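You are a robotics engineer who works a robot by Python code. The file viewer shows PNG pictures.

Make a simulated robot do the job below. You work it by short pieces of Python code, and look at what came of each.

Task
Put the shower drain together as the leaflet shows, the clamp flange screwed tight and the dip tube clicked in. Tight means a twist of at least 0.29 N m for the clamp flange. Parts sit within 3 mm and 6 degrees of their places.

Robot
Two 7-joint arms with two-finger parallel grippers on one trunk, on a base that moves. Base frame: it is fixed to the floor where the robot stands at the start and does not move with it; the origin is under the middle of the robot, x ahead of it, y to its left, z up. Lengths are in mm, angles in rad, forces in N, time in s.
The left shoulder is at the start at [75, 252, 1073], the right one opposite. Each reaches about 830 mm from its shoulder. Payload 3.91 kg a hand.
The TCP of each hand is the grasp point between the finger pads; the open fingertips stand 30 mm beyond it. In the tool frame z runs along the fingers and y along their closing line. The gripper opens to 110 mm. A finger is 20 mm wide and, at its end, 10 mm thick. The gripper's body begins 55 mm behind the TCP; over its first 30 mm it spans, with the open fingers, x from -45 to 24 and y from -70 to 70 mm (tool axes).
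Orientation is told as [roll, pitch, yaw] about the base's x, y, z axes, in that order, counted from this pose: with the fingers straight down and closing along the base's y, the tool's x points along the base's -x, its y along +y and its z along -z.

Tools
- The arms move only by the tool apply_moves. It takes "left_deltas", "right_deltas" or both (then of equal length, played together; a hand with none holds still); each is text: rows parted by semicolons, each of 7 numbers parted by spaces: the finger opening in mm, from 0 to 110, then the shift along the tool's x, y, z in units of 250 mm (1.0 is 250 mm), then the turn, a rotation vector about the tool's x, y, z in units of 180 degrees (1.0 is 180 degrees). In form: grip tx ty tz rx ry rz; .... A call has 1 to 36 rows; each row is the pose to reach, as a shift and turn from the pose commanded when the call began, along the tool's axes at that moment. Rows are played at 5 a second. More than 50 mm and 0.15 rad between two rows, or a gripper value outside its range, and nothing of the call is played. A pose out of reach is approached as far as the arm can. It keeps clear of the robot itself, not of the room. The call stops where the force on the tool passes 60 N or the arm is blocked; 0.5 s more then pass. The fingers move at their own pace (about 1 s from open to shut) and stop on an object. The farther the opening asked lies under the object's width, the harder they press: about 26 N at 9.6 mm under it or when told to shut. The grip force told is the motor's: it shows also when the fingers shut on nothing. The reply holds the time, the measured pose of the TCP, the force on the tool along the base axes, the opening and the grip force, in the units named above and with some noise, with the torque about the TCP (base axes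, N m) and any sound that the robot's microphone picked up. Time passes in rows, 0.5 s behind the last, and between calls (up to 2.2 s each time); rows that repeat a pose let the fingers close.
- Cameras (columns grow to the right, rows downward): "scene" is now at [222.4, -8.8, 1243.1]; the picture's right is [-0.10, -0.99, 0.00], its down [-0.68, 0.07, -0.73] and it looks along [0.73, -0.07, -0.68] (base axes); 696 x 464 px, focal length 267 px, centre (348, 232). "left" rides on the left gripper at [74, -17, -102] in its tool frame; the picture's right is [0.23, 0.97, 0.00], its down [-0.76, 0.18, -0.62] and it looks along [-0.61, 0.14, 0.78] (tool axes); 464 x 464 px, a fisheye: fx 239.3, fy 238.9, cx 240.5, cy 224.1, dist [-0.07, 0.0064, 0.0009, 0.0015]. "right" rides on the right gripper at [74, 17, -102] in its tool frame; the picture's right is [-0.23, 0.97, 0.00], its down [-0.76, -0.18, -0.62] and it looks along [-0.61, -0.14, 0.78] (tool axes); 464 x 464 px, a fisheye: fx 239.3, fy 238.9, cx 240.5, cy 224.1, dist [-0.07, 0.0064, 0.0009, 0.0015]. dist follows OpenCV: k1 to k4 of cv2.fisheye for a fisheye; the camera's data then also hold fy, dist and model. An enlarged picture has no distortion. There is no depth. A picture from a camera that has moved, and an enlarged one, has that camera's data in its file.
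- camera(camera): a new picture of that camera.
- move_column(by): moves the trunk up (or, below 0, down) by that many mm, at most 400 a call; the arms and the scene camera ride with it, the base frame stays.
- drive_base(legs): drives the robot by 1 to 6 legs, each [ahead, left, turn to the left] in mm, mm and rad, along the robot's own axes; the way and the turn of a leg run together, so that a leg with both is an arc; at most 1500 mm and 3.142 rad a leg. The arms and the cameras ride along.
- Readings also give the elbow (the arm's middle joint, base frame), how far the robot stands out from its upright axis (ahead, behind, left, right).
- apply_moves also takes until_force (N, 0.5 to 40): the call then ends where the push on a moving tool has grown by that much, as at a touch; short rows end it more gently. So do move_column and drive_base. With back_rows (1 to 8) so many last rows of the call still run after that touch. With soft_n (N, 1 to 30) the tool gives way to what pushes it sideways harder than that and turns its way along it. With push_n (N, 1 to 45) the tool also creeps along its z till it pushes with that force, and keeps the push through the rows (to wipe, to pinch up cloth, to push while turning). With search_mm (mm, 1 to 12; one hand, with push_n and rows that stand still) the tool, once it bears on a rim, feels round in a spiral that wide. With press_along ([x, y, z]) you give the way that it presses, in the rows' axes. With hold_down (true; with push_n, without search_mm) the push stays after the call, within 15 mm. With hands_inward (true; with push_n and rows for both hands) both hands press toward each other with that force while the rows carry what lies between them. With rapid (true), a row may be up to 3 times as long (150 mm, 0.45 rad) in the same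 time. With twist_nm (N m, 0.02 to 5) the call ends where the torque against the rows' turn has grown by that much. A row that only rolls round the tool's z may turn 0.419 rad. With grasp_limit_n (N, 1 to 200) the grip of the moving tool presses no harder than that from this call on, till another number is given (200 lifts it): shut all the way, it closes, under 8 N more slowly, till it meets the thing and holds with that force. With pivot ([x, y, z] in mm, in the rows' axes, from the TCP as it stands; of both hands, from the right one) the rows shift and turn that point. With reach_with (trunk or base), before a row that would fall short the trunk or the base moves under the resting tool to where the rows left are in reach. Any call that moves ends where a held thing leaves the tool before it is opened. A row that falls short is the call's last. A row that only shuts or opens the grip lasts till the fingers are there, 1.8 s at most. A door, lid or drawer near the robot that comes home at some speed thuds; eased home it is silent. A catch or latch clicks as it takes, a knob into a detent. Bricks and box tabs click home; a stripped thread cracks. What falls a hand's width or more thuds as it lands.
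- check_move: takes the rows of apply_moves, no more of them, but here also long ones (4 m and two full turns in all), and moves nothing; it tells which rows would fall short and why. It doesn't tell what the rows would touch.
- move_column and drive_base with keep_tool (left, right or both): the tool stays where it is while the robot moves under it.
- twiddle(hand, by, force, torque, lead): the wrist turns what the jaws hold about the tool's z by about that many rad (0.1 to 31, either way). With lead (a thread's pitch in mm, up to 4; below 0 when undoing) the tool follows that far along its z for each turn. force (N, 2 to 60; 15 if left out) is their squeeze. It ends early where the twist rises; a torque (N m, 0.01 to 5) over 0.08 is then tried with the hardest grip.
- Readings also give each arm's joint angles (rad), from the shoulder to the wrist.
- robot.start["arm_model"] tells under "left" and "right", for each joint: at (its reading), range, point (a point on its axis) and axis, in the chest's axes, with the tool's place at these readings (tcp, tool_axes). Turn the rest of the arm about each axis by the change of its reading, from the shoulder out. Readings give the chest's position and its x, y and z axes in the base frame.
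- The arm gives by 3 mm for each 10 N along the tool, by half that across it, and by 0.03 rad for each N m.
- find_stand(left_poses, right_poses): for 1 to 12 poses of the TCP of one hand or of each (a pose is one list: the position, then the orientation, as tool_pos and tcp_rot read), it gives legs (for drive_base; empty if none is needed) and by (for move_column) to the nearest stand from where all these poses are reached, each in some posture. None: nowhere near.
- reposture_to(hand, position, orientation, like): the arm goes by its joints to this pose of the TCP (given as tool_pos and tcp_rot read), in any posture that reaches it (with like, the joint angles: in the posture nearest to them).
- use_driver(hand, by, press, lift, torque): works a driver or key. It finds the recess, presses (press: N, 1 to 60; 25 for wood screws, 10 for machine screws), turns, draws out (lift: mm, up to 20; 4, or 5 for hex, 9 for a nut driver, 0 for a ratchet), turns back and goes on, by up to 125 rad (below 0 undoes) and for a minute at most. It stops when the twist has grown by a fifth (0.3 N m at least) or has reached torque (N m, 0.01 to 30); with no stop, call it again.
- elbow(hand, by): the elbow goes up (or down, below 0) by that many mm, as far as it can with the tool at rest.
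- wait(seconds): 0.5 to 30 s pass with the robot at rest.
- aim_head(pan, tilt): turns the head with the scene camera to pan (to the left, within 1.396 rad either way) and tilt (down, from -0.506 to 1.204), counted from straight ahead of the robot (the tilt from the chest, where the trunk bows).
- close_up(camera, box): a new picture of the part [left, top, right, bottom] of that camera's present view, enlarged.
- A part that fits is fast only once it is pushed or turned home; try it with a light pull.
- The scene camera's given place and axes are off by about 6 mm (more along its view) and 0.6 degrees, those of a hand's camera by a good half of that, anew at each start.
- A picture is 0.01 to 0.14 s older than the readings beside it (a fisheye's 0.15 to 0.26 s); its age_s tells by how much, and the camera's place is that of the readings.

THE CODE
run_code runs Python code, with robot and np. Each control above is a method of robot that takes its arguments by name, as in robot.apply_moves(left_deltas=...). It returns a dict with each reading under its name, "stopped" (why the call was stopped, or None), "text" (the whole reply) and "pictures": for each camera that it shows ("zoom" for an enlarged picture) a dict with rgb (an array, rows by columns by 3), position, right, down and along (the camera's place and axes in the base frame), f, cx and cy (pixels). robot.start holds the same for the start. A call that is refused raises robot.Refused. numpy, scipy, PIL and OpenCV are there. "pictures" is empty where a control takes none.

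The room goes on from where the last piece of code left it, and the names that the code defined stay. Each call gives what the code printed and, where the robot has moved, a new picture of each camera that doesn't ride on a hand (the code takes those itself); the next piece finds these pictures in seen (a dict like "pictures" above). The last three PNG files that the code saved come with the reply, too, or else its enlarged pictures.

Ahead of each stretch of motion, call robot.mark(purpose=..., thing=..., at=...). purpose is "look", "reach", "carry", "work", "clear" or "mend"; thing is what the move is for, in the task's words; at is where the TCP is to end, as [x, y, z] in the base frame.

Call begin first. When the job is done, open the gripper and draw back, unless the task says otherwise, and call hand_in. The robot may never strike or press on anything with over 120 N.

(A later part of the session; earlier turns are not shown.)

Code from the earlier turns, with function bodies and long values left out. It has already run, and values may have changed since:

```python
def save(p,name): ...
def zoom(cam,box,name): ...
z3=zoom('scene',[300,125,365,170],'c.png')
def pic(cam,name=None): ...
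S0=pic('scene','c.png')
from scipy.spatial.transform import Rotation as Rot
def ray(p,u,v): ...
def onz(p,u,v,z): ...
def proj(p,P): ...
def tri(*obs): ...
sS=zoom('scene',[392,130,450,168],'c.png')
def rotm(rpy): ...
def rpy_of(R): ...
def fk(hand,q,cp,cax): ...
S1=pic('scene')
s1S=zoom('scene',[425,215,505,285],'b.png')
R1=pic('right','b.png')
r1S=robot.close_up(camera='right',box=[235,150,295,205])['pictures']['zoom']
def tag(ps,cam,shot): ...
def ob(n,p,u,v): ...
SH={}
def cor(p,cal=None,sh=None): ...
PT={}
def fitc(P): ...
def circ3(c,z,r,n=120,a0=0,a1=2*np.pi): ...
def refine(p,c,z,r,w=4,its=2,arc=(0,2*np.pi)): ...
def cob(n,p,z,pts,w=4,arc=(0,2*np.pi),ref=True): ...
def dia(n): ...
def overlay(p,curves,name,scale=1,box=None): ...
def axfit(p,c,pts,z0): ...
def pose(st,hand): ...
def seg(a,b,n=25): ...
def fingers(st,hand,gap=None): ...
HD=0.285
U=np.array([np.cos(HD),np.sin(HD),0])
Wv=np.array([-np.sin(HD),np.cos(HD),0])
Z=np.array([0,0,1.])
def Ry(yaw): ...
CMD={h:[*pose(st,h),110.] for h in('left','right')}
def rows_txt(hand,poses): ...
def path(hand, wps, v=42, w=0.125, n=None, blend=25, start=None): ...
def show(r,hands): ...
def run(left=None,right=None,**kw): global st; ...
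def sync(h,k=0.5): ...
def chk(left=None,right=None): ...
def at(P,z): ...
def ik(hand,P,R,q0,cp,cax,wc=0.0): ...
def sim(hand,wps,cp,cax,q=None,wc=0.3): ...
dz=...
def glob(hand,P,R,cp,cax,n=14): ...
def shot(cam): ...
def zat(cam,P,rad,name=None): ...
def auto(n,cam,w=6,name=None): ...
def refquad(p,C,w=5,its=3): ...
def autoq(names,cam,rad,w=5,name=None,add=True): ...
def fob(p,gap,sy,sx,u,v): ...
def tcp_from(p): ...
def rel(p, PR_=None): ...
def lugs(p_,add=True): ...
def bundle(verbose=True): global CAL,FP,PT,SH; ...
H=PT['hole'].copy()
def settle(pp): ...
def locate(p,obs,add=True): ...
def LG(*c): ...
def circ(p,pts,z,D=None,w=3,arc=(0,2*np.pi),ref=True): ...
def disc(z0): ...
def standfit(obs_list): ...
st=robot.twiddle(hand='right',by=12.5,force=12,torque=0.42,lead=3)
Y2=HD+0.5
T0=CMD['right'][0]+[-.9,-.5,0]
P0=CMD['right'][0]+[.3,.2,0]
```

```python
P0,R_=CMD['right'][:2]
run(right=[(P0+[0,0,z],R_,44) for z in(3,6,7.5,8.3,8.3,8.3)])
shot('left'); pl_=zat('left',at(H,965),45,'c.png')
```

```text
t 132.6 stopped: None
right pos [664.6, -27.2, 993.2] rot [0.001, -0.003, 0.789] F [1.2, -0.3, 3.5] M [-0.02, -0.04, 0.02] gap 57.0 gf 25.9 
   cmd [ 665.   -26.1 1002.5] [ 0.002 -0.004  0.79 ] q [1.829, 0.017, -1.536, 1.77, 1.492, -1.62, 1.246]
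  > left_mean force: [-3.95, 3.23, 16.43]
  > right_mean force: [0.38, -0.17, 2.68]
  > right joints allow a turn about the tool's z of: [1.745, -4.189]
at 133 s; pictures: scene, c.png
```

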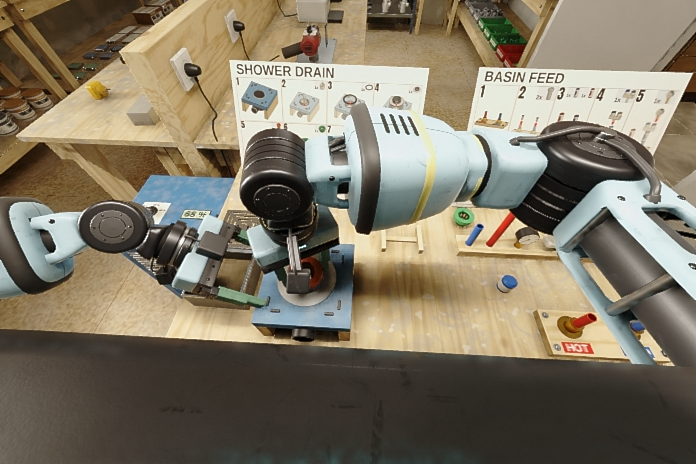

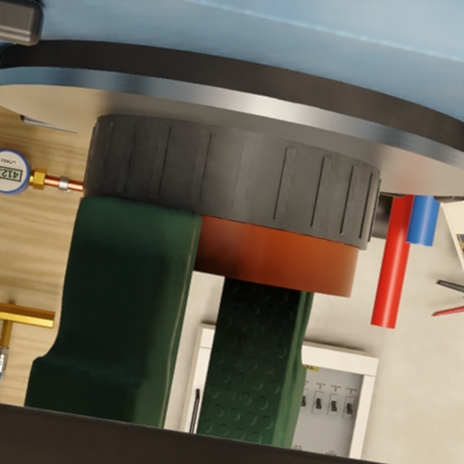

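```python
CMD['right'][0]=np.array([665,-27.3,992.4]); P0=CMD['right'][0].copy()
run(right=[(P0+[0,0,z],R_,44) for z in(2,3.5,3.5,3.5)])
shot('left'); pl_=zat('left',at(H,965),45,'c.png')
```

```text
t 133.5 stopped: None
right pos [664.8, -27.0, 994.8] rot [0.001, -0.001, 0.789] F [0.2, 0.5, -0.7] M [0.01, -0.02, -0.03] gap 57.0 gf 26.5 
   cmd [665.  -27.3 995.9] [ 0.002 -0.004  0.79 ] q [1.831, 0.017, -1.531, 1.766, 1.496, -1.623, 1.244]
  > left_mean force: [-4.42, 3.11, 17.21]
  > right_mean force: [0.06, -0.08, -0.51]
  > right joints allow a turn about the tool's z of: [1.745, -4.189]
at 134 s; pictures: scene, c.png
```

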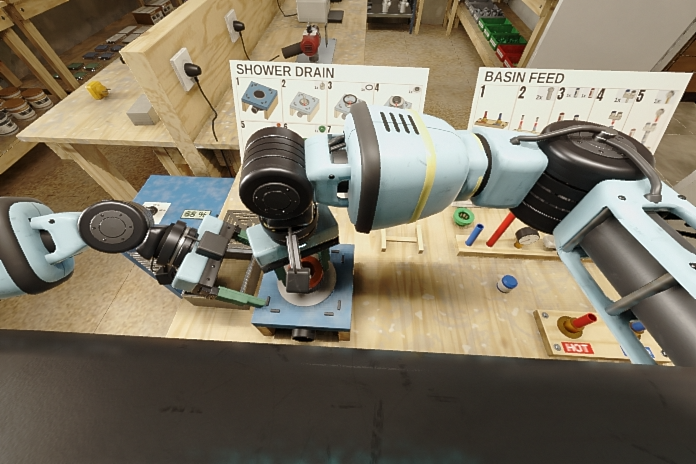

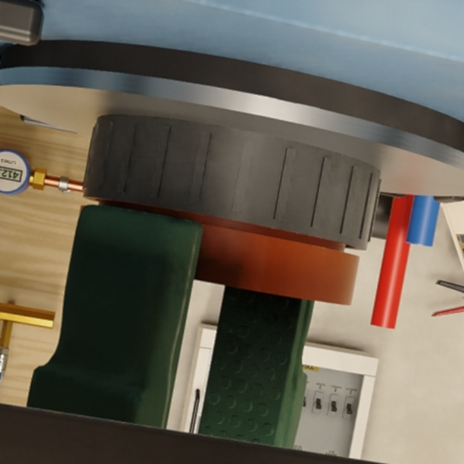

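```python
shot('right'); pg=zat('right',at(H,970),48,'a.png'); q=rel(pg)
def bysize(p,c,z,D,w=6,arc=(0,2*np.pi)):
    c,r_,e=refine(p,c,z,D/2,w,3,arc); o=cor(p)['position']; C=o+(at(c,z)-o)*D/2/r_; print('at z',at(c,z).round(2),'D',round(2*r_,2),'e',round(e,2),'by size',C.round(2)); return C
bysize(q,H,948,102.3,6,(Y2+1.5,Y2+4.8)); bysize(q,H,976,58.1,6,(Y2-2.2,Y2+2.2))
shot('scene'); ps=zat('scene',at(H,960),60,'b.png'); SH[ps['shot']]=SH['S10']
bysize(ps,H,948,102.3,4,(HD+2.2,HD+5.8))
q=cor(pl_)
def onplane(q,u,v,P,n): o,d=ray(q,u,v); return o+d*((P-o)@n)/(d@n)
for nm,uv in[('flR',(368,249)),('flL',(84,197)),('tubeR',(358,256)),('tubeRtop',(352,304)),('tubeL',(80,206))]:
    X=onplane(q,*uv,H,Wv); print(nm,((X-H)@U).round(1),X[2].round(1))
```

```text
at z [665.62 -27.28 948.  ] D 102.28 e 0.04 by size [665.63 -27.27 947.97]
at z [664.99 -27.37 976.  ] D 57.98 e 0.04 by size [665.12 -27.29 975.75]
at z [665.79 -28.14 948.  ] D 102.03 e 0.05 by size [666.24 -27.78 946.89]
flR 28.5 962.4
flL -31.5 963.0
tubeR 26.7 964.3
tubeRtop 27.3 974.5
tubeL -31.9 964.9
at 134 s; pictures: a.png, b.png
```

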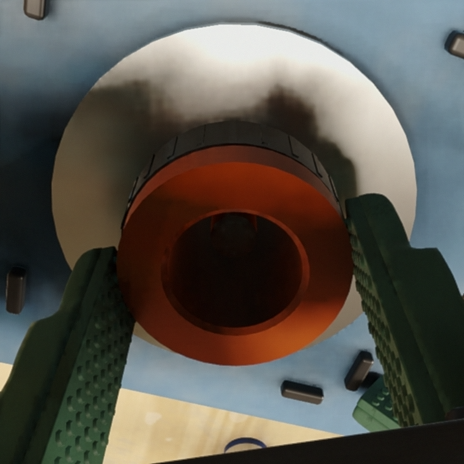

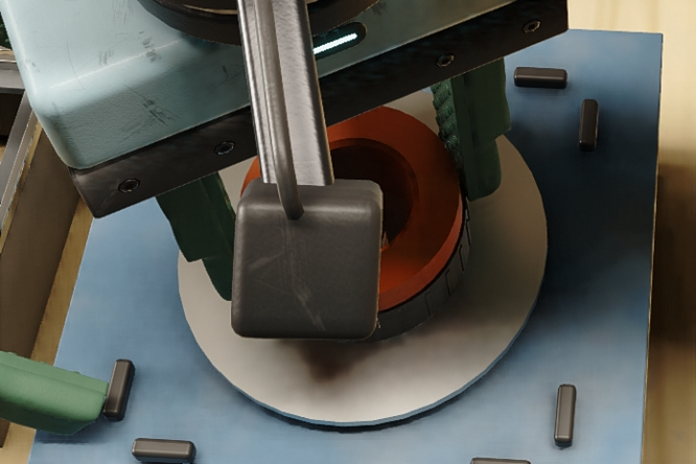

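```python
robot.mark(purpose='mend',thing='dip tube',at=list(at(H,996)))
T1=CMD['right'][0]+0.8*U
run(right=[(at(T1,993.9),R_,44),(at(T1,993.9),R_,63),(at(T1,996.7),R_,63),(at(T1,996.7),R_,63),(at(T1,996.7),R_,44)])
run(right=[(at(T1,z),R_,44) for z in(1006,1022,1030,1024,1010,1003,1001)])
shot('left'); pl_=zat('left',at(H,965),45,'b.png')
robot.mark(purpose='work',thing='dip tube',at=list(at(H,996)))
run(right=[(at(T1,999),R_,44)]*7,push_n=30)
shot('left'); pl_=zat('left',at(H,965),45,'c.png')
```

```text
t 135.1 stopped: None
right pos [665.9, -25.4, 996.8] rot [0.001, -0.004, 0.789] F [1.0, 0.4, 2.0] M [-0.03, 0.02, 0.03] gap 57.2 gf 25.6 
   cmd [665.8 -27.1 996.7] [ 0.002 -0.004  0.79 ] q [1.831, 0.017, -1.531, 1.765, 1.494, -1.623, 1.239]
  > left_mean force: [-4.03, 3.51, 16.81]
  > right_mean force: [-0.08, 0.24, 0.16]
  > right joints allow a turn about the tool's z of: [1.745, -4.189]
t 136.9 stopped: None
right pos [665.2, -26.9, 1001.2] rot [0.002, -0.006, 0.79] F [0.1, 2.9, 1.3] M [0.07, -0.03, -0.04] gap 57.0 gf 26.1 
   cmd [ 665.8  -27.1 1001. ] [ 0.002 -0.004  0.79 ] q [1.833, 0.019, -1.517, 1.772, 1.494, -1.635, 1.244]
  > right joints allow a turn about the tool's z of: [1.745, -4.189]
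t 138.5 stopped: None
right pos [665.2, -26.6, 994.2] rot [0.0, -0.012, 0.793] F [1.8, -1.1, 29.2] M [-0.06, -0.03, 0.03] gap 57.1 gf 26.2 
   cmd [665.2 -26.6 994.2] [ 0.    -0.012  0.793] q [1.817, 0.019, -1.527, 1.768, 1.473, -1.627, 1.241]
  > left_mean force: [-2.38, 4.36, 17.84]
  > right_mean force: [1.39, 0.36, 24.14]
  > right joints allow a turn about the tool's z of: [1.745, -4.189]
  > heard: snap
at 139 s; pictures: scene, b.png, c.png
```

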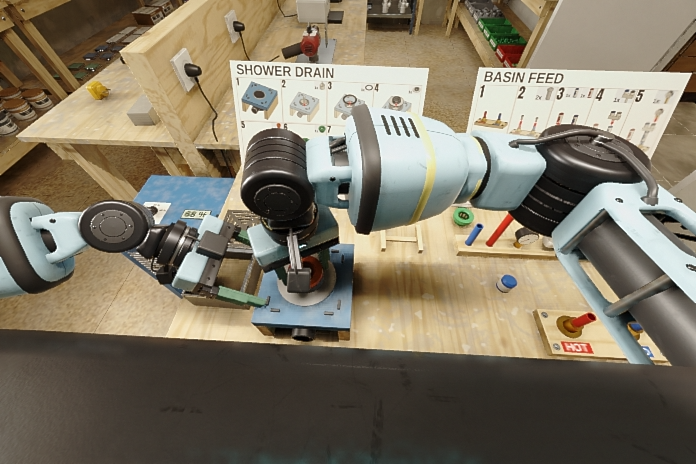

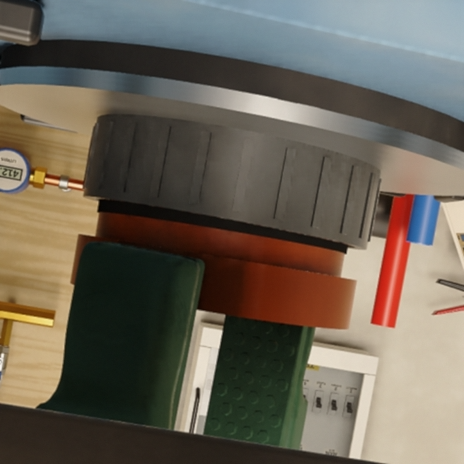

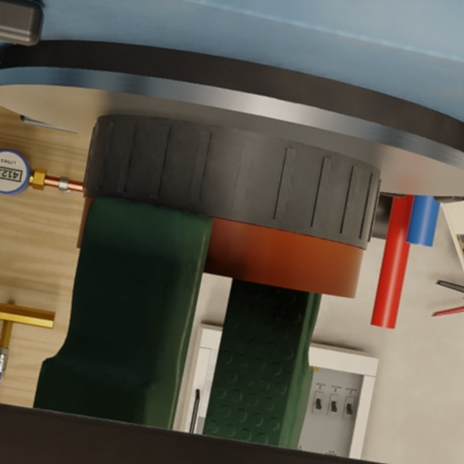

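```python
P0,R_=CMD['right'][:2]
run(right=[(P0+[0,0,z],R_,44) for z in(4,9,12.5,13.8,13.8,13.8)])
shot('left'); pl_=zat('left',at(H,965),45,'c.png')
```

```text
t 139.8 stopped: None
right pos [665.2, -26.3, 996.3] rot [-0.001, -0.005, 0.792] F [0.4, 1.7, -1.7] M [0.08, -0.04, 0.0] gap 57.1 gf 25.6 
   cmd [ 665.2  -26.6 1008. ] [ 0.    -0.012  0.793] q [1.82, 0.019, -1.522, 1.77, 1.482, -1.634, 1.243]
  > left_mean force: [-4.16, 2.97, 17.08]
  > right_mean force: [0.89, 1.5, -0.91]
  > right joints allow a turn about the tool's z of: [1.745, -4.189]
  > heard: pop
at 140 s; pictures: scene, c.png
```

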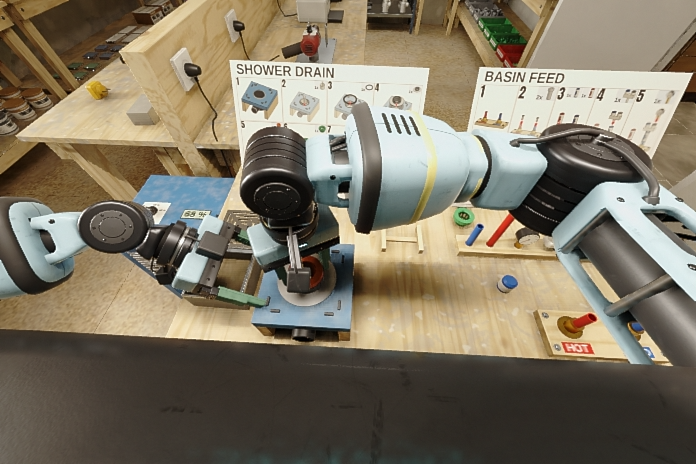

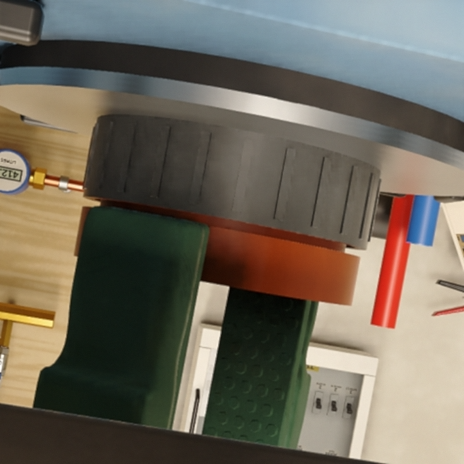

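```python
robot.mark(purpose='mend',thing='dip tube',at=list(at(H,996)))
CMD['right']=[at(T1,996.8),rotm([0.001,-0.005,0.791]),44.]; R_=Ry(0.79)
T1=T1+[0.1,0.3,0]
run(right=[(at(T1,994.0),R_,44),(at(T1,994.0),R_,63),(at(T1,997.4),R_,63),(at(T1,997.4),R_,63),(at(T1,997.4),R_,44)])
run(right=[(at(T1,z),R_,44) for z in(1007,1023,1031,1025,1011,1004,1002)])
shot('left'); pl_=zat('left',at(H,965),45,'b.png')
robot.mark(purpose='work',thing='dip tube',at=list(at(H,996)))
run(right=[(at(T1,1000),R_,44)]*7,push_n=30)
shot('left'); pl_=zat('left',at(H,965),45,'c.png')
```

```text
t 141.4 stopped: None
right pos [665.0, -28.3, 996.2] rot [0.003, 0.002, 0.793] F [0.8, -0.3, 0.1] M [-0.02, -0.01, 0.0] gap 57.1 gf 26.2 
   cmd [665.9 -26.8 997.4] [0.   0.   0.79] q [1.819, 0.019, -1.518, 1.765, 1.489, -1.635, 1.237]
  > left_mean force: [-3.64, 3.1, 16.97]
  > right_mean force: [-0.07, -0.07, 0.67]
  > right joints allow a turn about the tool's z of: [1.745, -4.189]
t 143.2 stopped: None
right pos [664.5, -26.5, 1001.3] rot [0.003, 0.002, 0.793] F [-0.1, 0.1, 0.1] M [0.01, -0.02, -0.02] gap 57.1 gf 26.1 
   cmd [ 665.9  -26.8 1002. ] [0.   0.   0.79] q [1.817, 0.019, -1.504, 1.766, 1.491, -1.649, 1.239]
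  > right joints allow a turn about the tool's z of: [1.745, -4.189]
t 144.9 stopped: None
right pos [664.9, -27.0, 993.9] rot [0.003, -0.006, 0.792] F [-0.6, -2.0, 28.3] M [-0.14, -0.09, 0.02] gap 57.0 gf 26.1 
   cmd [664.9 -27.  993.9] [ 0.003 -0.006  0.792] q [1.805, 0.017, -1.515, 1.765, 1.47, -1.642, 1.236]
  > left_mean force: [-1.78, 4.5, 18.03]
  > right_mean force: [-0.88, -1.04, 24.38]
  > right joints allow a turn about the tool's z of: [1.745, -4.189]
  > heard: snap
at 145 s; pictures: scene, b.png, c.png
```

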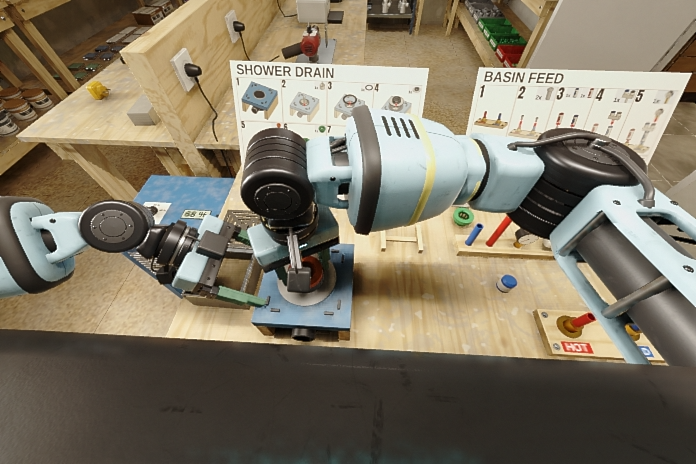

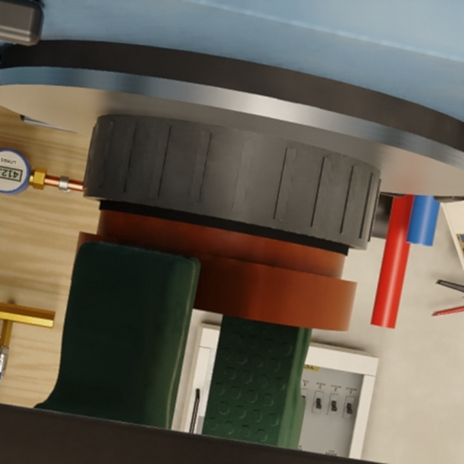

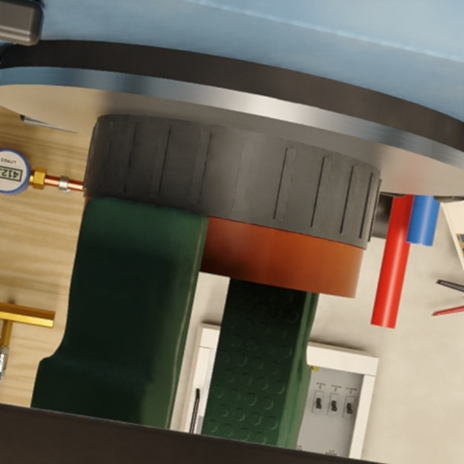

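```python
P0,R_=CMD['right'][:2]
run(right=[(P0+[0,0,z],R_,44) for z in(4,8.5,11,11)])
f0=st['right_mean force'][2]; dz=float(np.clip((f0+4)*0.40,0.3,3)); print(f0,dz)
P0=CMD['right'][0].copy()
if 'pop' not in st['text']: run(right=[(P0+[0,0,dz],R_,44)]*3)
shot('left'); pl_=zat('left',at(H,965),45,'c.png')
```

```text
t 145.8 stopped: None
right pos [664.8, -27.5, 994.0] rot [0.002, -0.002, 0.793] F [0.3, 1.2, 1.4] M [0.02, -0.07, -0.01] gap 56.9 gf 26.3 
   cmd [ 664.9  -27.  1004.9] [ 0.003 -0.006  0.792] q [1.806, 0.019, -1.511, 1.77, 1.473, -1.646, 1.239]
  > right joints allow a turn about the tool's z of: [1.745, -4.189]
  > heard: pop
Traceback (most recent call last):
  File "code68", line 3, in <module>
    f0=st['right_mean force'][2]; dz=float(np.clip((f0+4)*0.40,0.3,3)); print(f0,dz)
       ~~^^^^^^^^^^^^^^^^^^^^
KeyError: 'right_mean force'
at 146 s; pictures: scene
```

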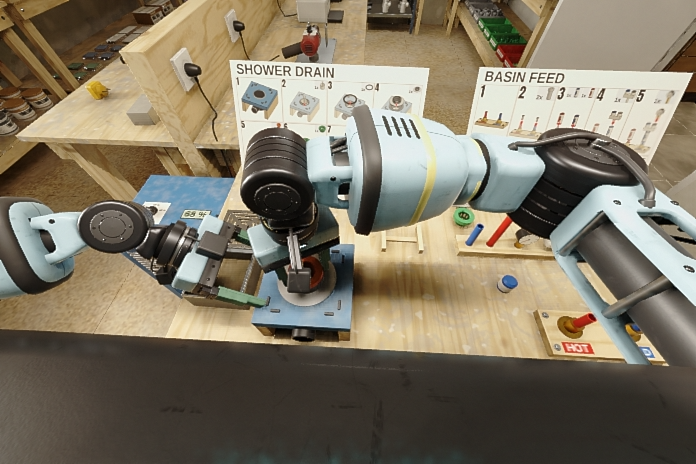

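```python
robot.mark(purpose='mend',thing='dip tube',at=list(at(H,1004)))
R_=Ry(0.79); CMD['right']=[at(T1,994.3),R_,44.]
run(right=[(at(T1,z),R_,44) for z in(1004,1020,1028,1022,1008,999,995)]+[(at(T1,994.8),R_,64)])
run(right=[(at(T1,1003),R_,64),(at(T1,1010),R_,64),(at(T1,1010),R_,36)])
shot('left'); pl_=zat('left',at(H,965),45,'b.png')
assert abs(st['right_finger_gap']-36)<3
robot.mark(purpose='work',thing='dip tube',at=list(at(H,1004)))
run(right=[(at(T1,1006),R_,36)]*5,push_n=28)
shot('left'); pl_=zat('left',at(H,965),45,'c.png')
```

```text
t 147.8 stopped: None
right pos [667.0, -27.1, 992.0] rot [-0.002, 0.002, 0.785] F [-0.4, 1.2, -0.1] M [0.01, 0.02, -0.01] gap 64.1 gf 0.0 
   cmd [665.9 -26.8 994.8] [0.   0.   0.79] q [1.796, 0.019, -1.508, 1.763, 1.468, -1.653, 1.239]
  > right joints allow a turn about the tool's z of: [1.745, -4.189]
  > heard: snap
t 149.1 stopped: None
right pos [665.9, -28.1, 1009.0] rot [-0.002, 0.002, 0.785] F [0.2, 0.7, -0.7] M [0.01, -0.01, 0.02] gap 35.9 gf 0.1 
   cmd [ 665.9  -26.8 1010. ] [0.   0.   0.79] q [1.819, 0.016, -1.482, 1.766, 1.494, -1.677, 1.244]
  > right joints allow a turn about the tool's z of: [1.745, -4.189]
t 150.3 stopped: None
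right pos [666.2, -26.9, 1004.5] rot [0.001, -0.001, 0.786] F [-1.0, -1.6, 29.6] M [-0.19, -0.01, 0.01] gap 35.9 gf 0.0 
   cmd [ 666.2  -26.9 1004.5] [ 0.001 -0.001  0.786] q [1.808, 0.017, -1.487, 1.763, 1.48, -1.67, 1.239]
  > left_mean force: [-1.79, 4.53, 18.95]
  > right_mean force: [-0.02, -1.11, 25.41]
  > right joints allow a turn about the tool's z of: [1.745, -4.189]
at 150 s; pictures: scene, b.png, c.png
```

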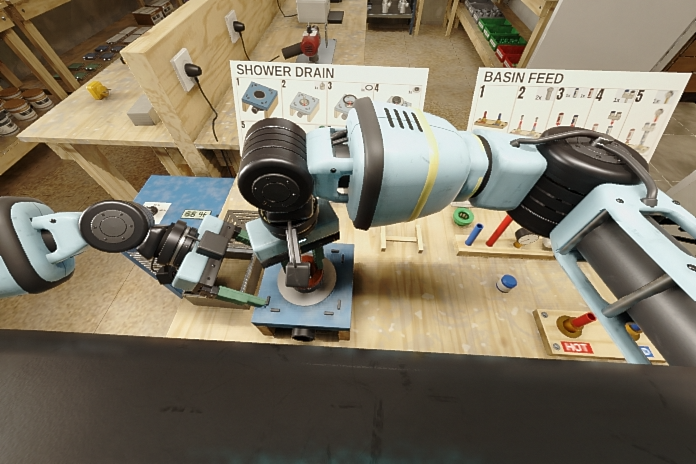

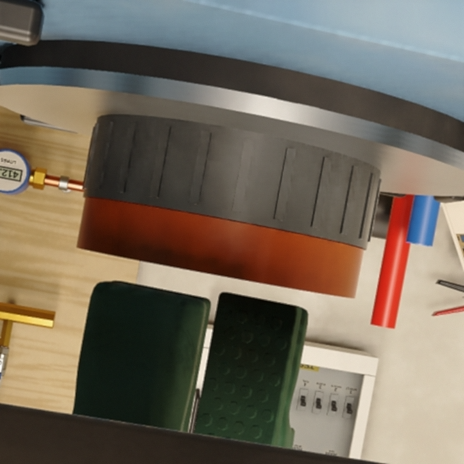

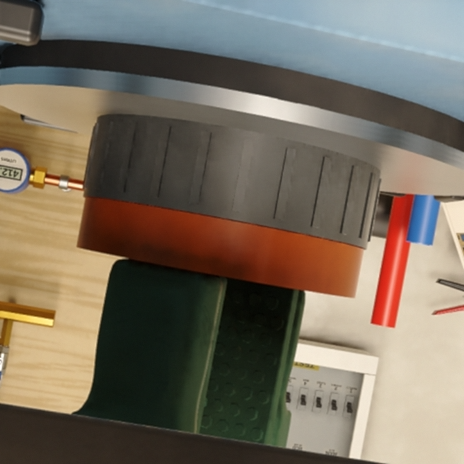

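```python
P0,R_=CMD['right'][:2]
run(right=[(P0+[0,0,8],R_,36),(P0+[0,0,16],R_,36),(P0+[0,0,16],R_,67)])
shot('right'); pg=zat('right',at(H,970),48); q=rel(pg,pose(st,'right'))
C=bysize(q,H,974.5,58.1,8,(Y2-2.2,Y2+2.2)); C2=bysize(q,H,947.5,102.3,8,(Y2+1.5,Y2+4.8))
CMD['right']=[*pose(st,'right'),67.]; R_=CMD['right'][1]
assert 'pop' not in st['text'] and np.linalg.norm((C-CMD['right'][0])[:2])<2.5
Tg=at((C+C2)/2,C[2]+30-6.5); print(Tg)
run(right=[(Tg+[0,0,4],R_,67),(Tg,R_,64),(Tg,R_,64),(Tg,R_,44)],grasp_limit_n=8)
shot('left'); pl_=zat('left',at(H,965),45,'b.png')
```

```text
t 151.4 stopped: None
right pos [666.4, -27.6, 1006.6] rot [0.002, 0.006, 0.787] F [0.7, -0.2, 0.5] M [0.01, -0.01, -0.01] gap 67.1 gf 0.0 
   cmd [ 666.2  -26.9 1020.5] [ 0.001 -0.001  0.786] q [1.812, 0.017, -1.477, 1.763, 1.494, -1.679, 1.239]
  > right joints allow a turn about the tool's z of: [1.745, -4.189]
at z [663.98 -27.64 974.5 ] D 57.23 e 0.03 by size [664.89 -27.03 972.49]
at z [664.37 -27.34 947.5 ] D 101.52 e 0.04 by size [664.83 -27.03 946.27]
[664.861 -27.032 995.986]
t 152.9 stopped: None
right pos [664.9, -26.9, 996.7] rot [-0.001, 0.002, 0.785] F [-0.1, 2.1, -0.3] M [0.01, 0.0, -0.04] gap 57.6 gf 5.7 
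   cmd [664.9 -27.  996. ] [0.002 0.006 0.787] q [1.796, 0.016, -1.496, 1.765, 1.47, -1.667, 1.244]
  > left_mean force: [-4.05, 3.37, 19.5]
  > right_mean force: [0.24, 0.51, 0.11]
  > right joints allow a turn about the tool's z of: [1.745, -4.189]
at 153 s; pictures: scene, b.png
```

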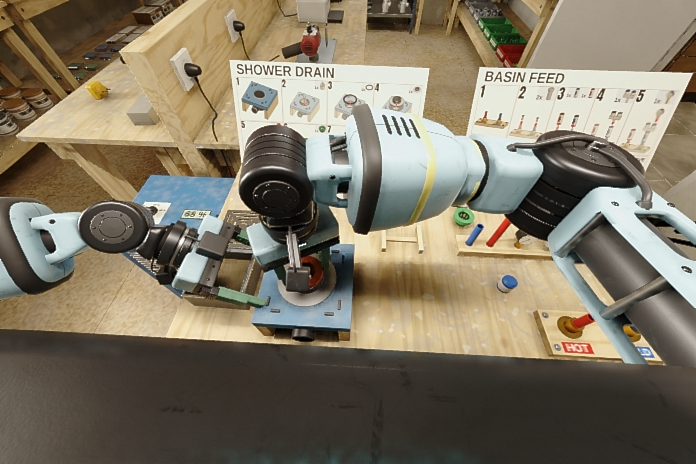

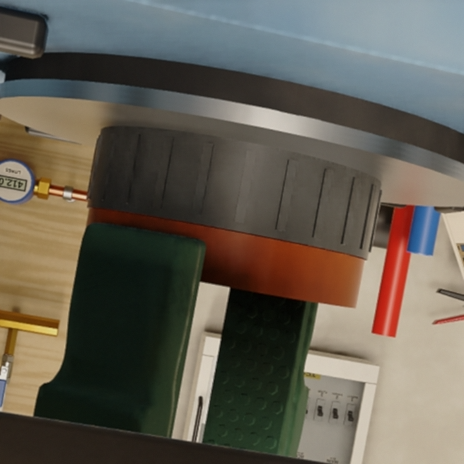

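```python
run(right=[(Tg+[0,0,.7],R_,44)]+[(Tg+[0,0,1.4],R_,44)]*3)
shot('left'); pl_=zat('left',at(H,965),45,'b.png')
```

```text
t 153.8 stopped: None
right pos [664.7, -26.9, 997.2] rot [-0.003, 0.002, 0.785] F [1.8, 0.5, -4.3] M [0.04, -0.02, 0.02] gap 57.6 gf 6.9 
   cmd [664.9 -27.  997.4] [0.002 0.006 0.787] q [1.796, 0.014, -1.496, 1.766, 1.47, -1.669, 1.246]
  > left_mean force: [-5.0, 3.69, 17.88]
  > right_mean force: [1.63, 0.74, -4.19]
  > right joints allow a turn about the tool's z of: [1.745, -4.189]
at 154 s; pictures: scene, b.png
```

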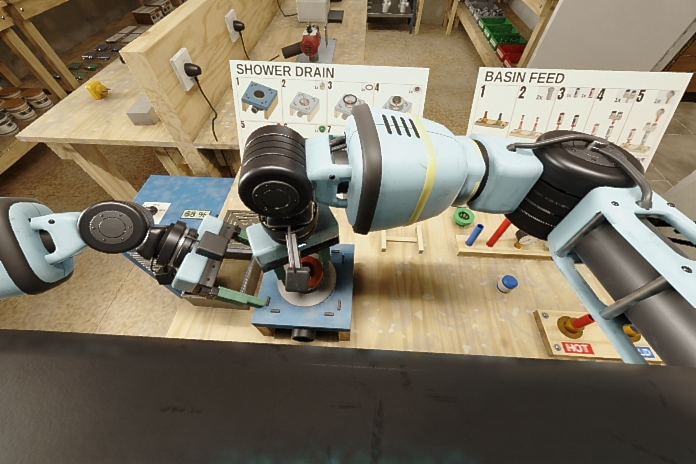

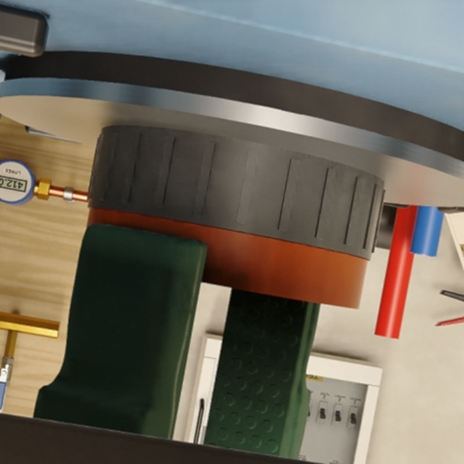

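```python
Sg=PT['strain'].copy()
BP,e=tri((cor(sS),463,125),(cor(s1S),441,220),(cor(r1S),198,99)); print('blue',BP,(BP-Sg)@U,(BP-Sg)@Wv,e)
tag([z3],'scene','S0')
RP,e=tri((cor(S0),449,120),(cor(S1),520,222.5),(cor(R1),229.5,180)); print('red',RP,(RP-Sg)@U,(RP-Sg)@Wv,e)
GP,e=tri((cor(S0),461,141),(cor(S1),536,253),(cor(R1),195,165)); print('gauge',GP,(GP-Sg)@U,(GP-Sg)@Wv,e)
def boxd(Pt,lo,hi): return np.linalg.norm(np.maximum(0,np.maximum(np.array(lo)-Pt,Pt-np.array(hi))),axis=1).min()
def hand_boxes(gap,hand='right'):
    s_=1 if hand=='right' else -1
    return {'f1':((-10,gap/2,-55),(10,gap/2+17,30)),'f2':((-10,-gap/2-17,-55),(10,-gap/2,30)),'body':((-24,-76,-110),(24,76,-50)),'box':((-52,-25,-125),(0,25,-55)),'cam':((50,17*s_-26,-135),(108,17*s_+26,-80))}
obs=[(seg(at(BP,870),BP),8),(seg(at(RP,870),RP),8),(GP[None],25),(np.array([at(Sg,z)+(890+(z-860)*.558-Sg@U)*U+w*Wv for z in range(860,1130,10) for w in range(-150,30,10)]),0)]
for dy in(-.9,-.6,-.3,0,.3,.6):
    R=Ry(HD+dy); P=at(Sg,905)
    print(dy,{k:[round(boxd((o-P)@R,*b)-r_) for o,r_ in obs] for k,b in hand_boxes(62).items()})
shot('scene'); auto('strain','scene',8); zat('scene',Sg,110,'a.png')
```

```text
blue [ 888.496 -306.268  942.955] -77.13492963780713 3.86184865078558 [0.0, 0.2, 0.2]
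red [ 902.679 -350.372  990.688] -75.92418925902749 -42.45123885979865 [0.9, 1.1, 0.5]
gauge [ 912.899 -406.526  925.453] -81.9046081073646 -99.21330297585543 [0.5, 1.3, 0.9]
-0.9 {'f1': [90, 109, 133, 10], 'f2': [34, 30, 55, 66], 'body': [22, 2, 33, 24], 'box': [55, 54, 82, 44], 'cam': [57, 77, 127, 109]}
-0.6 {'f1': [83, 105, 134, 22], 'f2': [48, 33, 55, 58], 'body': [36, 7, 35, 43], 'box': [62, 58, 84, 39], 'cam': [44, 62, 114, 124]}
-0.3 {'f1': [74, 98, 130, 32], 'f2': [58, 44, 56, 48], 'body': [44, 28, 33, 57], 'box': [69, 63, 86, 39], 'cam': [35, 46, 100, 137]}
0 {'f1': [64, 91, 124, 41], 'f2': [68, 58, 63, 39], 'body': [46, 44, 44, 66], 'box': [71, 70, 91, 44], 'cam': [34, 25, 83, 145]}
0.3 {'f1': [55, 82, 116, 50], 'f2': [77, 68, 75, 27], 'body': [42, 53, 64, 47], 'box': [67, 77, 97, 39], 'cam': [34, 1, 61, 141]}
0.6 {'f1': [43, 72, 107, 59], 'f2': [85, 78, 89, 18], 'body': [31, 55, 79, 32], 'box': [59, 79, 104, 39], 'cam': [34, -8, 42, 133]}
strain S21 d [-0.3 -0.3] D 46.9 e 0.02
at 154 s; pictures: a.png
```

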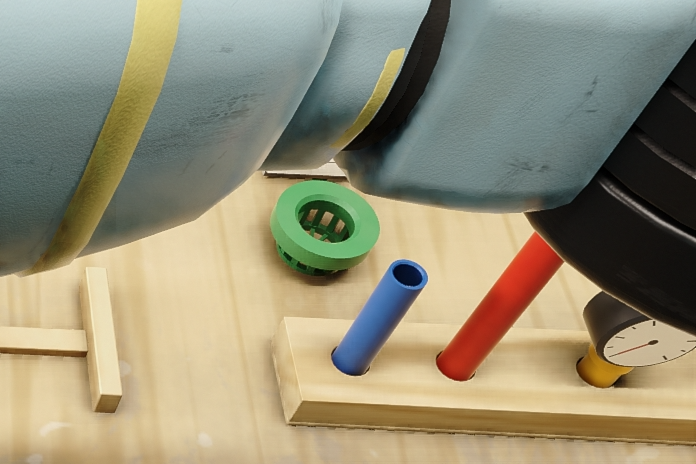

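```python
Y3=HD-0.15; P0=CMD['right'][0].copy()
robot.mark(purpose='clear',thing='dip tube',at=list(at(P0,1030)))
run(right=[(P0-[0,0,.7],R_,70)])
assert 'pop' not in st['text'] and st['right_finger_gap']>66
CMD['right'][1]=rotm([0,0.003,0.786])
robot.mark(purpose='reach',thing='strainer',at=list(at(Sg,906)))
run(right=settle(path('right',[(at(P0,1035),Ry(0.76),70),(at(Sg,1015)+35*Wv-15*U,Ry(Y3),68),(at(Sg,975),None,68),(at(Sg,930),None,68)],v=38,blend=22)))
print(st['right_elbow'])
p=shot('right'); pt=zat('right',Sg,50); overlay(pt,fingers(st,'right')+[circ3(Sg,Sg[2],23.6,60)],'a.png',1.5)
C=bysize(rel(pt),Sg,Sg[2],47.1,10,(Y3-2.2,Y3+2.2)); print(dia('strain'),Sg,tcp_from(pt)[0])
shot('left'); pl_=zat('left',at(H,965),45,'b.png')
```

```text
t 155.0 stopped: None
right pos [665.3, -26.4, 998.0] rot [-0.003, 0.002, 0.785] F [0.2, 0.2, -0.9] M [0.01, -0.06, 0.04] gap 69.6 gf 0.1 
   cmd [664.9 -27.  996.7] [0.002 0.006 0.787] q [1.798, 0.014, -1.494, 1.765, 1.47, -1.669, 1.244]
  > right joints allow a turn about the tool's z of: [1.745, -4.189]
t 158.5 stopped: None
right pos [963.0, -287.5, 932.5] rot [0.001, 0.001, 0.134] F [-0.9, -0.3, 0.6] M [0.0, -0.01, -0.04] gap 69.6 gf 0.1 
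   cmd [ 963.6 -288.3  930. ] [0.    0.    0.135] q [1.691, 0.677, -1.449, 1.408, 1.405, -1.524, 0.878]
  > right joints allow a turn about the tool's z of: [2.094, -3.84]
[777.0, -532.2, 1139.1]
at z [ 965.45 -286.81  884.42] D 47.23 e 0.42 by size [ 965.24 -286.79  884.82]
{'S0': np.float64(47.1), 'S1': np.float64(47.2), 'R1': np.float64(47.2)} [ 963.605 -288.287  884.424] [ 965.616 -288.13   932.291]
at 159 s; pictures: scene, a.png, b.png
```

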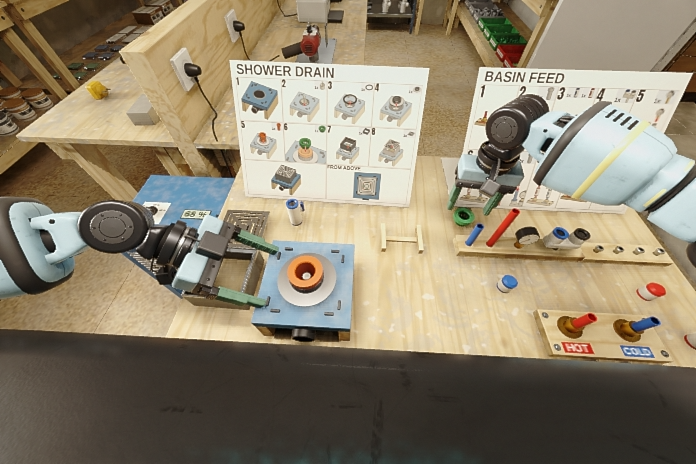

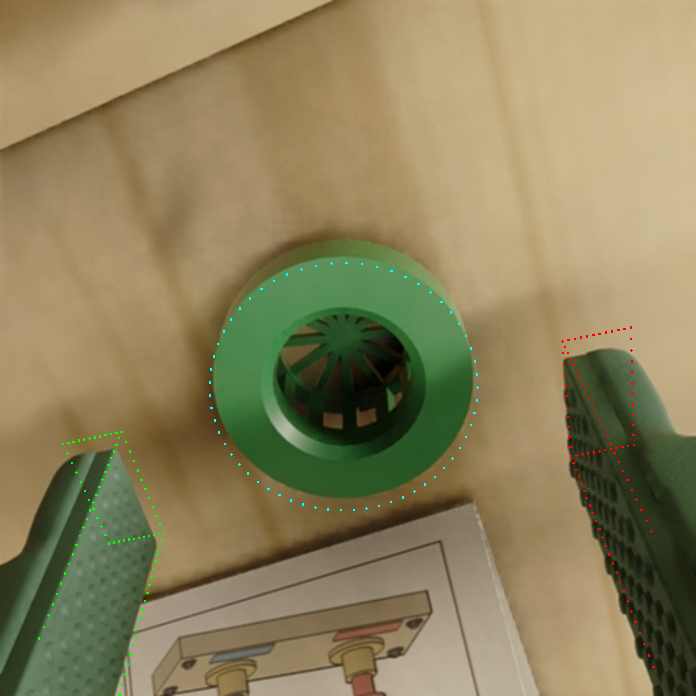

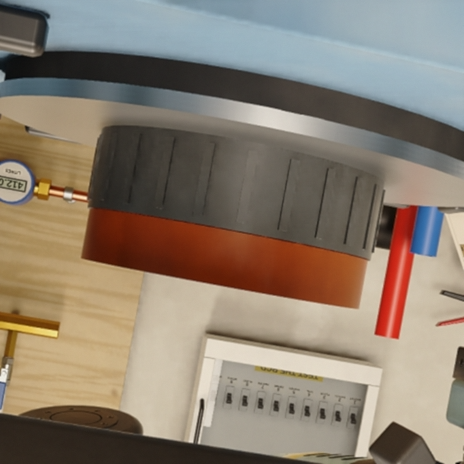

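```python
CMD['right'][0]=np.array([964.2,-288.,932.2]); q=rel(pt)
x,e=fitc(np.array([onz(cor(q),u/1.5,v/1.5,Sg[2]) for u,v in[(213,375),(340,257),(473,368),(345,497)]]))
C=bysize(q,x[:2],Sg[2],2*x[2],2.5); o=cor(q)['position']; c,r_,e=refine(q,x[:2],Sg[2],x[2],2.5); C=o+(at(c,Sg[2])-o)*23.55/r_; print(C)
Sc=C.copy(); zg=907.0
run(right=[(at(Sc,z),Ry(Y3),g) for z,g in((923,66),(914,62),(zg,58))],until_force=4)
assert not st['stopped']
run(right=[(at(Sc,zg),Ry(Y3),34)],grasp_limit_n=12)
p=shot('right'); pt=zat('right',Sg,42,'a.png'); q=rel(pt); Cs=bysize(q,Sc,Sg[2],47.1,5,(Y3-2.2,Y3+2.2))
```

```text
at z [ 960.15 -288.21  884.42] D 45.41 e 0.01 by size [ 960.04 -288.2   884.66]
[ 962.764 -288.439  878.916]
t 160.0 stopped: None
right pos [964.1, -289.8, 905.4] rot [0.002, 0.002, 0.133] F [-0.8, 1.0, 0.4] M [-0.03, 0.03, -0.03] gap 57.3 gf 0.0 
   cmd [ 962.8 -288.4  907. ] [0.    0.    0.135] q [1.649, 0.67, -1.456, 1.389, 1.379, -1.485, 0.873]
  > right joints allow a turn about the tool's z of: [2.094, -3.84]
t 161.2 stopped: None
right pos [963.2, -288.5, 905.7] rot [0.004, -0.001, 0.133] F [0.0, -1.1, 1.3] M [-0.02, 0.01, 0.01] gap 46.0 gf 9.8 
   cmd [ 962.8 -288.4  907. ] [0.    0.    0.135] q [1.649, 0.67, -1.454, 1.393, 1.375, -1.484, 0.874]
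  > left_mean force: [-3.66, 3.24, 17.66]
  > right_mean force: [0.0, -0.12, 0.32]
  > right joints allow a turn about the tool's z of: [2.094, -3.84]
at z [ 962.77 -288.72  884.42] D 47.42 e 0.03 by size [ 962.28 -288.68  885.24]
at 161 s; pictures: scene, a.png
```

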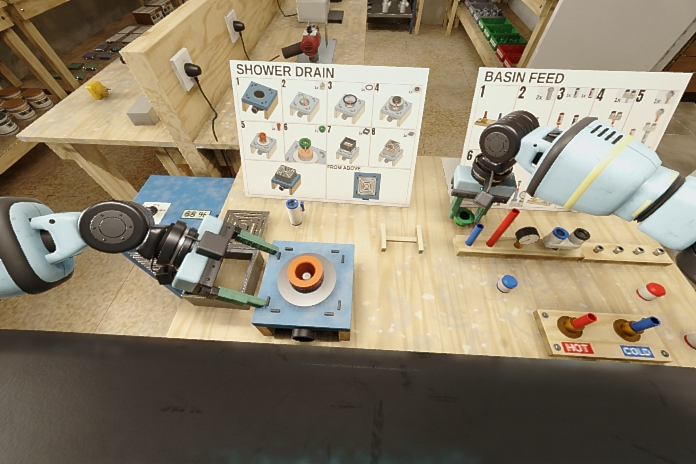

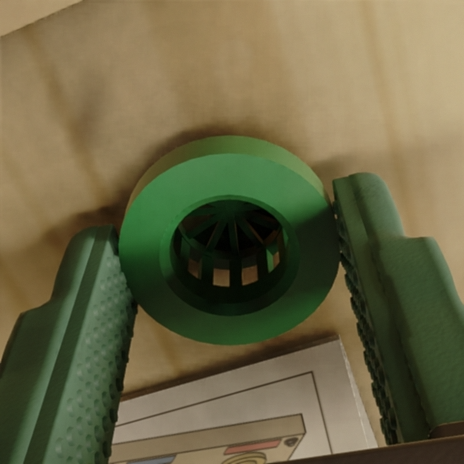

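```python
CMD['right'][0]=CMD['right'][0]+[.4,-.3,-1.0]
robot.mark(purpose='carry',thing='strainer',at=list(at(H,1005)))
T0=np.array([665.9,-27.3,0])
run(right=settle(settle(path('right',[(at(Sc,985),None,None),(at(Sc,1035)+40*Wv-20*U,None,None),(at(T0,1042),Ry(HD),None),(at(T0,1026),None,None)],v=38,blend=20))))
shot('right'); pg=zat('right',at(H,975),52,'a.png'); q=rel(pg)
C=bysize(q,H,1004.2,47.1,8,(HD-2.2,HD+2.2)); C2=bysize(q,H,947.3,102.3,8,(HD+1.5,HD+4.8))
shot('left'); pl_=zat('left',at(H,975),45,'b.png')
```

```text
t 164.8 stopped: None
right pos [664.3, -27.7, 1027.2] rot [-0.002, 0.005, 0.282] F [-0.2, 0.2, -0.4] M [0.0, -0.03, -0.03] gap 45.9 gf 12.8 
   cmd [ 665.9  -27.3 1026. ] [0.    0.    0.285] q [1.84, 0.01, -1.442, 1.765, 1.524, -1.71, 1.751]
  > left_mean force: [-3.86, 3.74, 18.04]
  > right_mean force: [-0.04, -0.29, 0.19]
  > right joints allow a turn about the tool's z of: [1.222, -4.712]
at z [ 665.54  -27.57 1004.2 ] D 47.04 e 0.02 by size [ 665.64  -27.56 1004.05]
at z [665.68 -26.65 947.3 ] D 101.18 e 0.04 by size [666.5  -26.59 945.33]
at 165 s; pictures: scene, a.png, b.png
```

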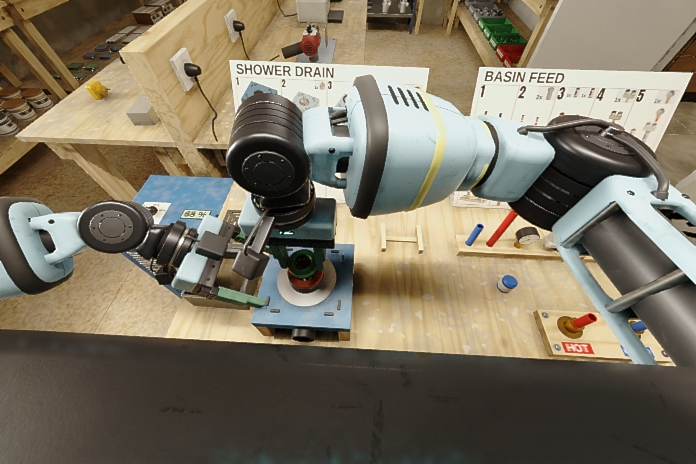

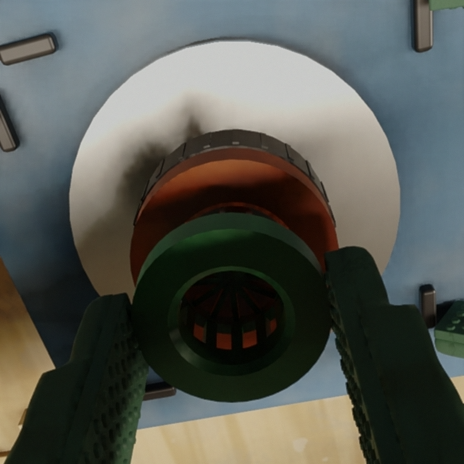

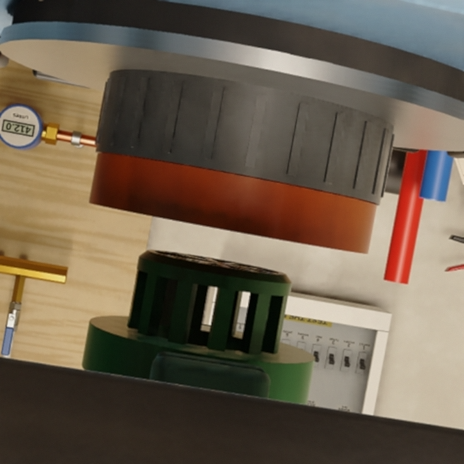

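```python
CMD['right'][0][2]=1027.5
T0=CMD['right'][0]+1.3*U+0.7*Wv
run(right=[(at(T0,z),Ry(HD),34) for z in(1024,1018,1011,1007,1004.5,1002.5,1001)],until_force=3.5)
shot('left'); pl_=zat('left',at(H,972),45,'b.png')
```

```text
t 166.1 stopped: stopped in row 3 (right hand): the force on the tool changed by as much as was asked; the commanded pose now lies on the row's line, as far along as the tool got
right pos [666.0, -25.5, 1018.6] rot [-0.002, 0.005, 0.282] F [-1.6, -0.5, 0.9] M [-0.03, 0.03, 0.0] gap 45.8 gf 13.1 
   cmd [ 666.   -25.5 1018.6] [-0.002  0.005  0.282] q [1.824, 0.009, -1.456, 1.754, 1.504, -1.7, 1.74]
  > right joints allow a turn about the tool's z of: [1.222, -4.712]
  > stopped in row 3 (right hand): the force on the tool changed by as much as was asked; the commanded pose now lies on the row's line, as far along as the tool got
at 166 s; pictures: scene, b.png
```

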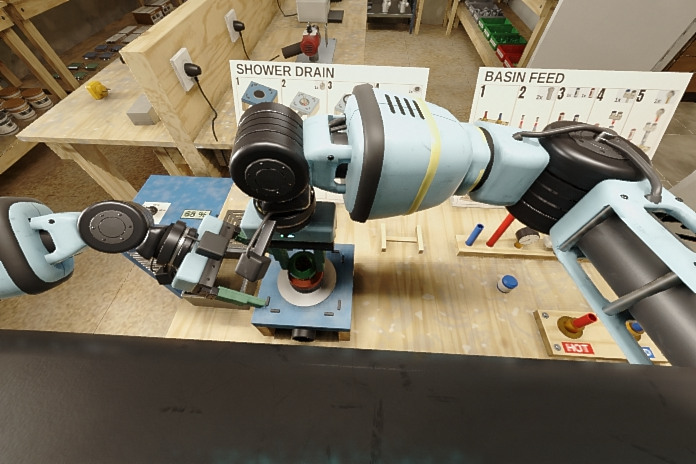

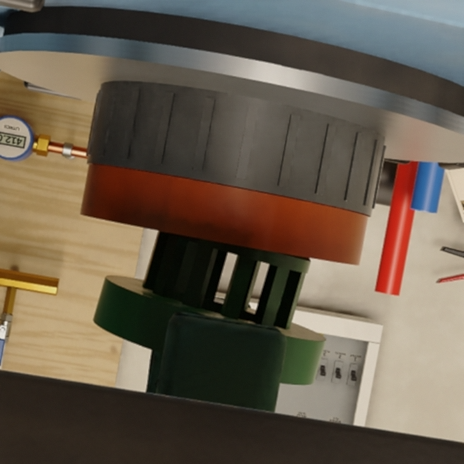

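```python
q=cor(pl_)
for nm,uv in[('tubeL',(81,214)),('tubeR',(360,264)),('bL',(160,230)),('bR',(310,260)),('bL2',(143,286)),('bR2',(288,328)),('cL',(105,277)),('cR',(326,337)),('cLt',(94,319)),('cRt',(313,381))]:
    X=onplane(q,*uv,H,Wv); print(nm,((X-H)@U).round(1),X[2].round(1))
shot('right'); pg=zat('right',at(H,975),52,'a.png'); q=rel(pg)
C=bysize(q,CMD['right'][0],997,47.1,8,(HD-2.2,HD+2.2)); C2=bysize(q,H,947.3,102.3,8,(HD+1.5,HD+4.8)); print((C-C2)@U,(C-C2)@Wv)
zat('right',at(H,985),32,'b.png')
```

```text
tubeL -31.7 974.2
tubeR 27.2 973.8
bL -15.5 974.5
bR 16.5 974.9
bL2 -16.8 986.4
bR2 14.5 989.8
cL -24.7 986.0
cR 22.9 990.3
cLt -25.3 994.8
cRt 21.9 999.9
at z [667.09 -25.58 997.  ] D 46.15 e 0.05 by size [668.63 -25.49 994.49]
at z [664.43 -26.9  947.3 ] D 102.84 e 0.04 by size [664.05 -26.92 948.2 ]
4.79947428116713 0.08834413737184661
at 166 s; pictures: a.png, b.png
```

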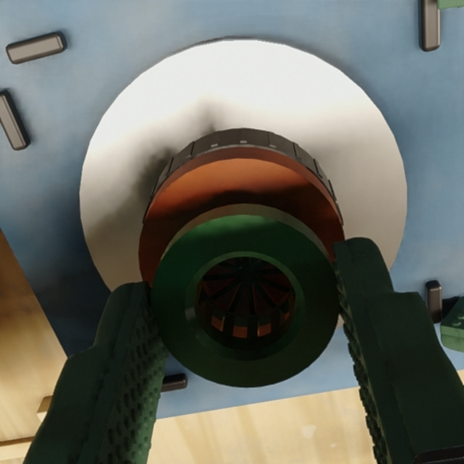

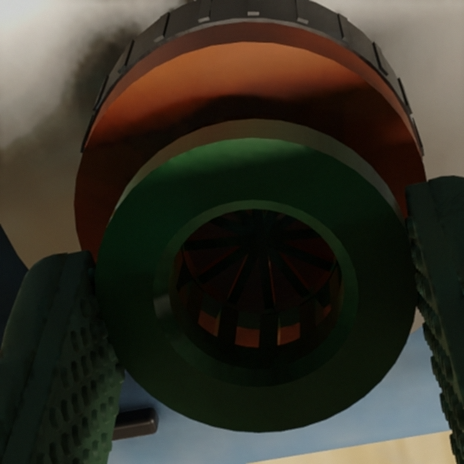

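```python
robot.mark(purpose='mend',thing='strainer',at=list(at(H,1005)))
P0,R0_=CMD['right'][:2]; top=P0-21.8*Z; Rr=Rot.from_rotvec(np.radians(5.3)*Wv).as_matrix()
top2=top-0.55*U-0.9*Wv+0.7*Z; P1=top2+Rr@(P0-top); R1_=Rr@R0_
run(right=[(P1,R1_,34)]*2)
def side():
    shot('left'); global pl_; pl_=zat('left',at(H,972),45,'b.png')
side(); shot('right'); pg=zat('right',at(H,975),52,'a.png'); q=rel(pg)
C=bysize(q,top2,997.5,47.1,8,(HD-2.2,HD+2.2)); C2=bysize(q,H,947.3,102.3,8,(HD+1.5,HD+4.8)); print((C-C2)@U,(C-C2)@Wv)
```

```text
t 166.7 stopped: None
right pos [667.8, -26.2, 1018.6] rot [0.002, 0.087, 0.282] F [-0.2, 0.0, 0.5] M [0.03, -0.03, -0.03] gap 45.8 gf 12.3 
   cmd [ 667.7  -26.  1019.2] [-0.002  0.098  0.282] q [1.801, 0.014, -1.431, 1.709, 1.566, -1.709, 1.7]
  > right joints allow a turn about the tool's z of: [1.222, -4.712]
at z [665.01 -26.96 997.5 ] D 47.11 e 0.04 by size [665.   -26.96 997.53]
at z [663.23 -28.35 947.3 ] D 103.58 e 0.05 by size [662.49 -28.34 949.5 ]
2.7992617022603117 0.6208116751548616
at 167 s; pictures: scene, b.png, a.png
```

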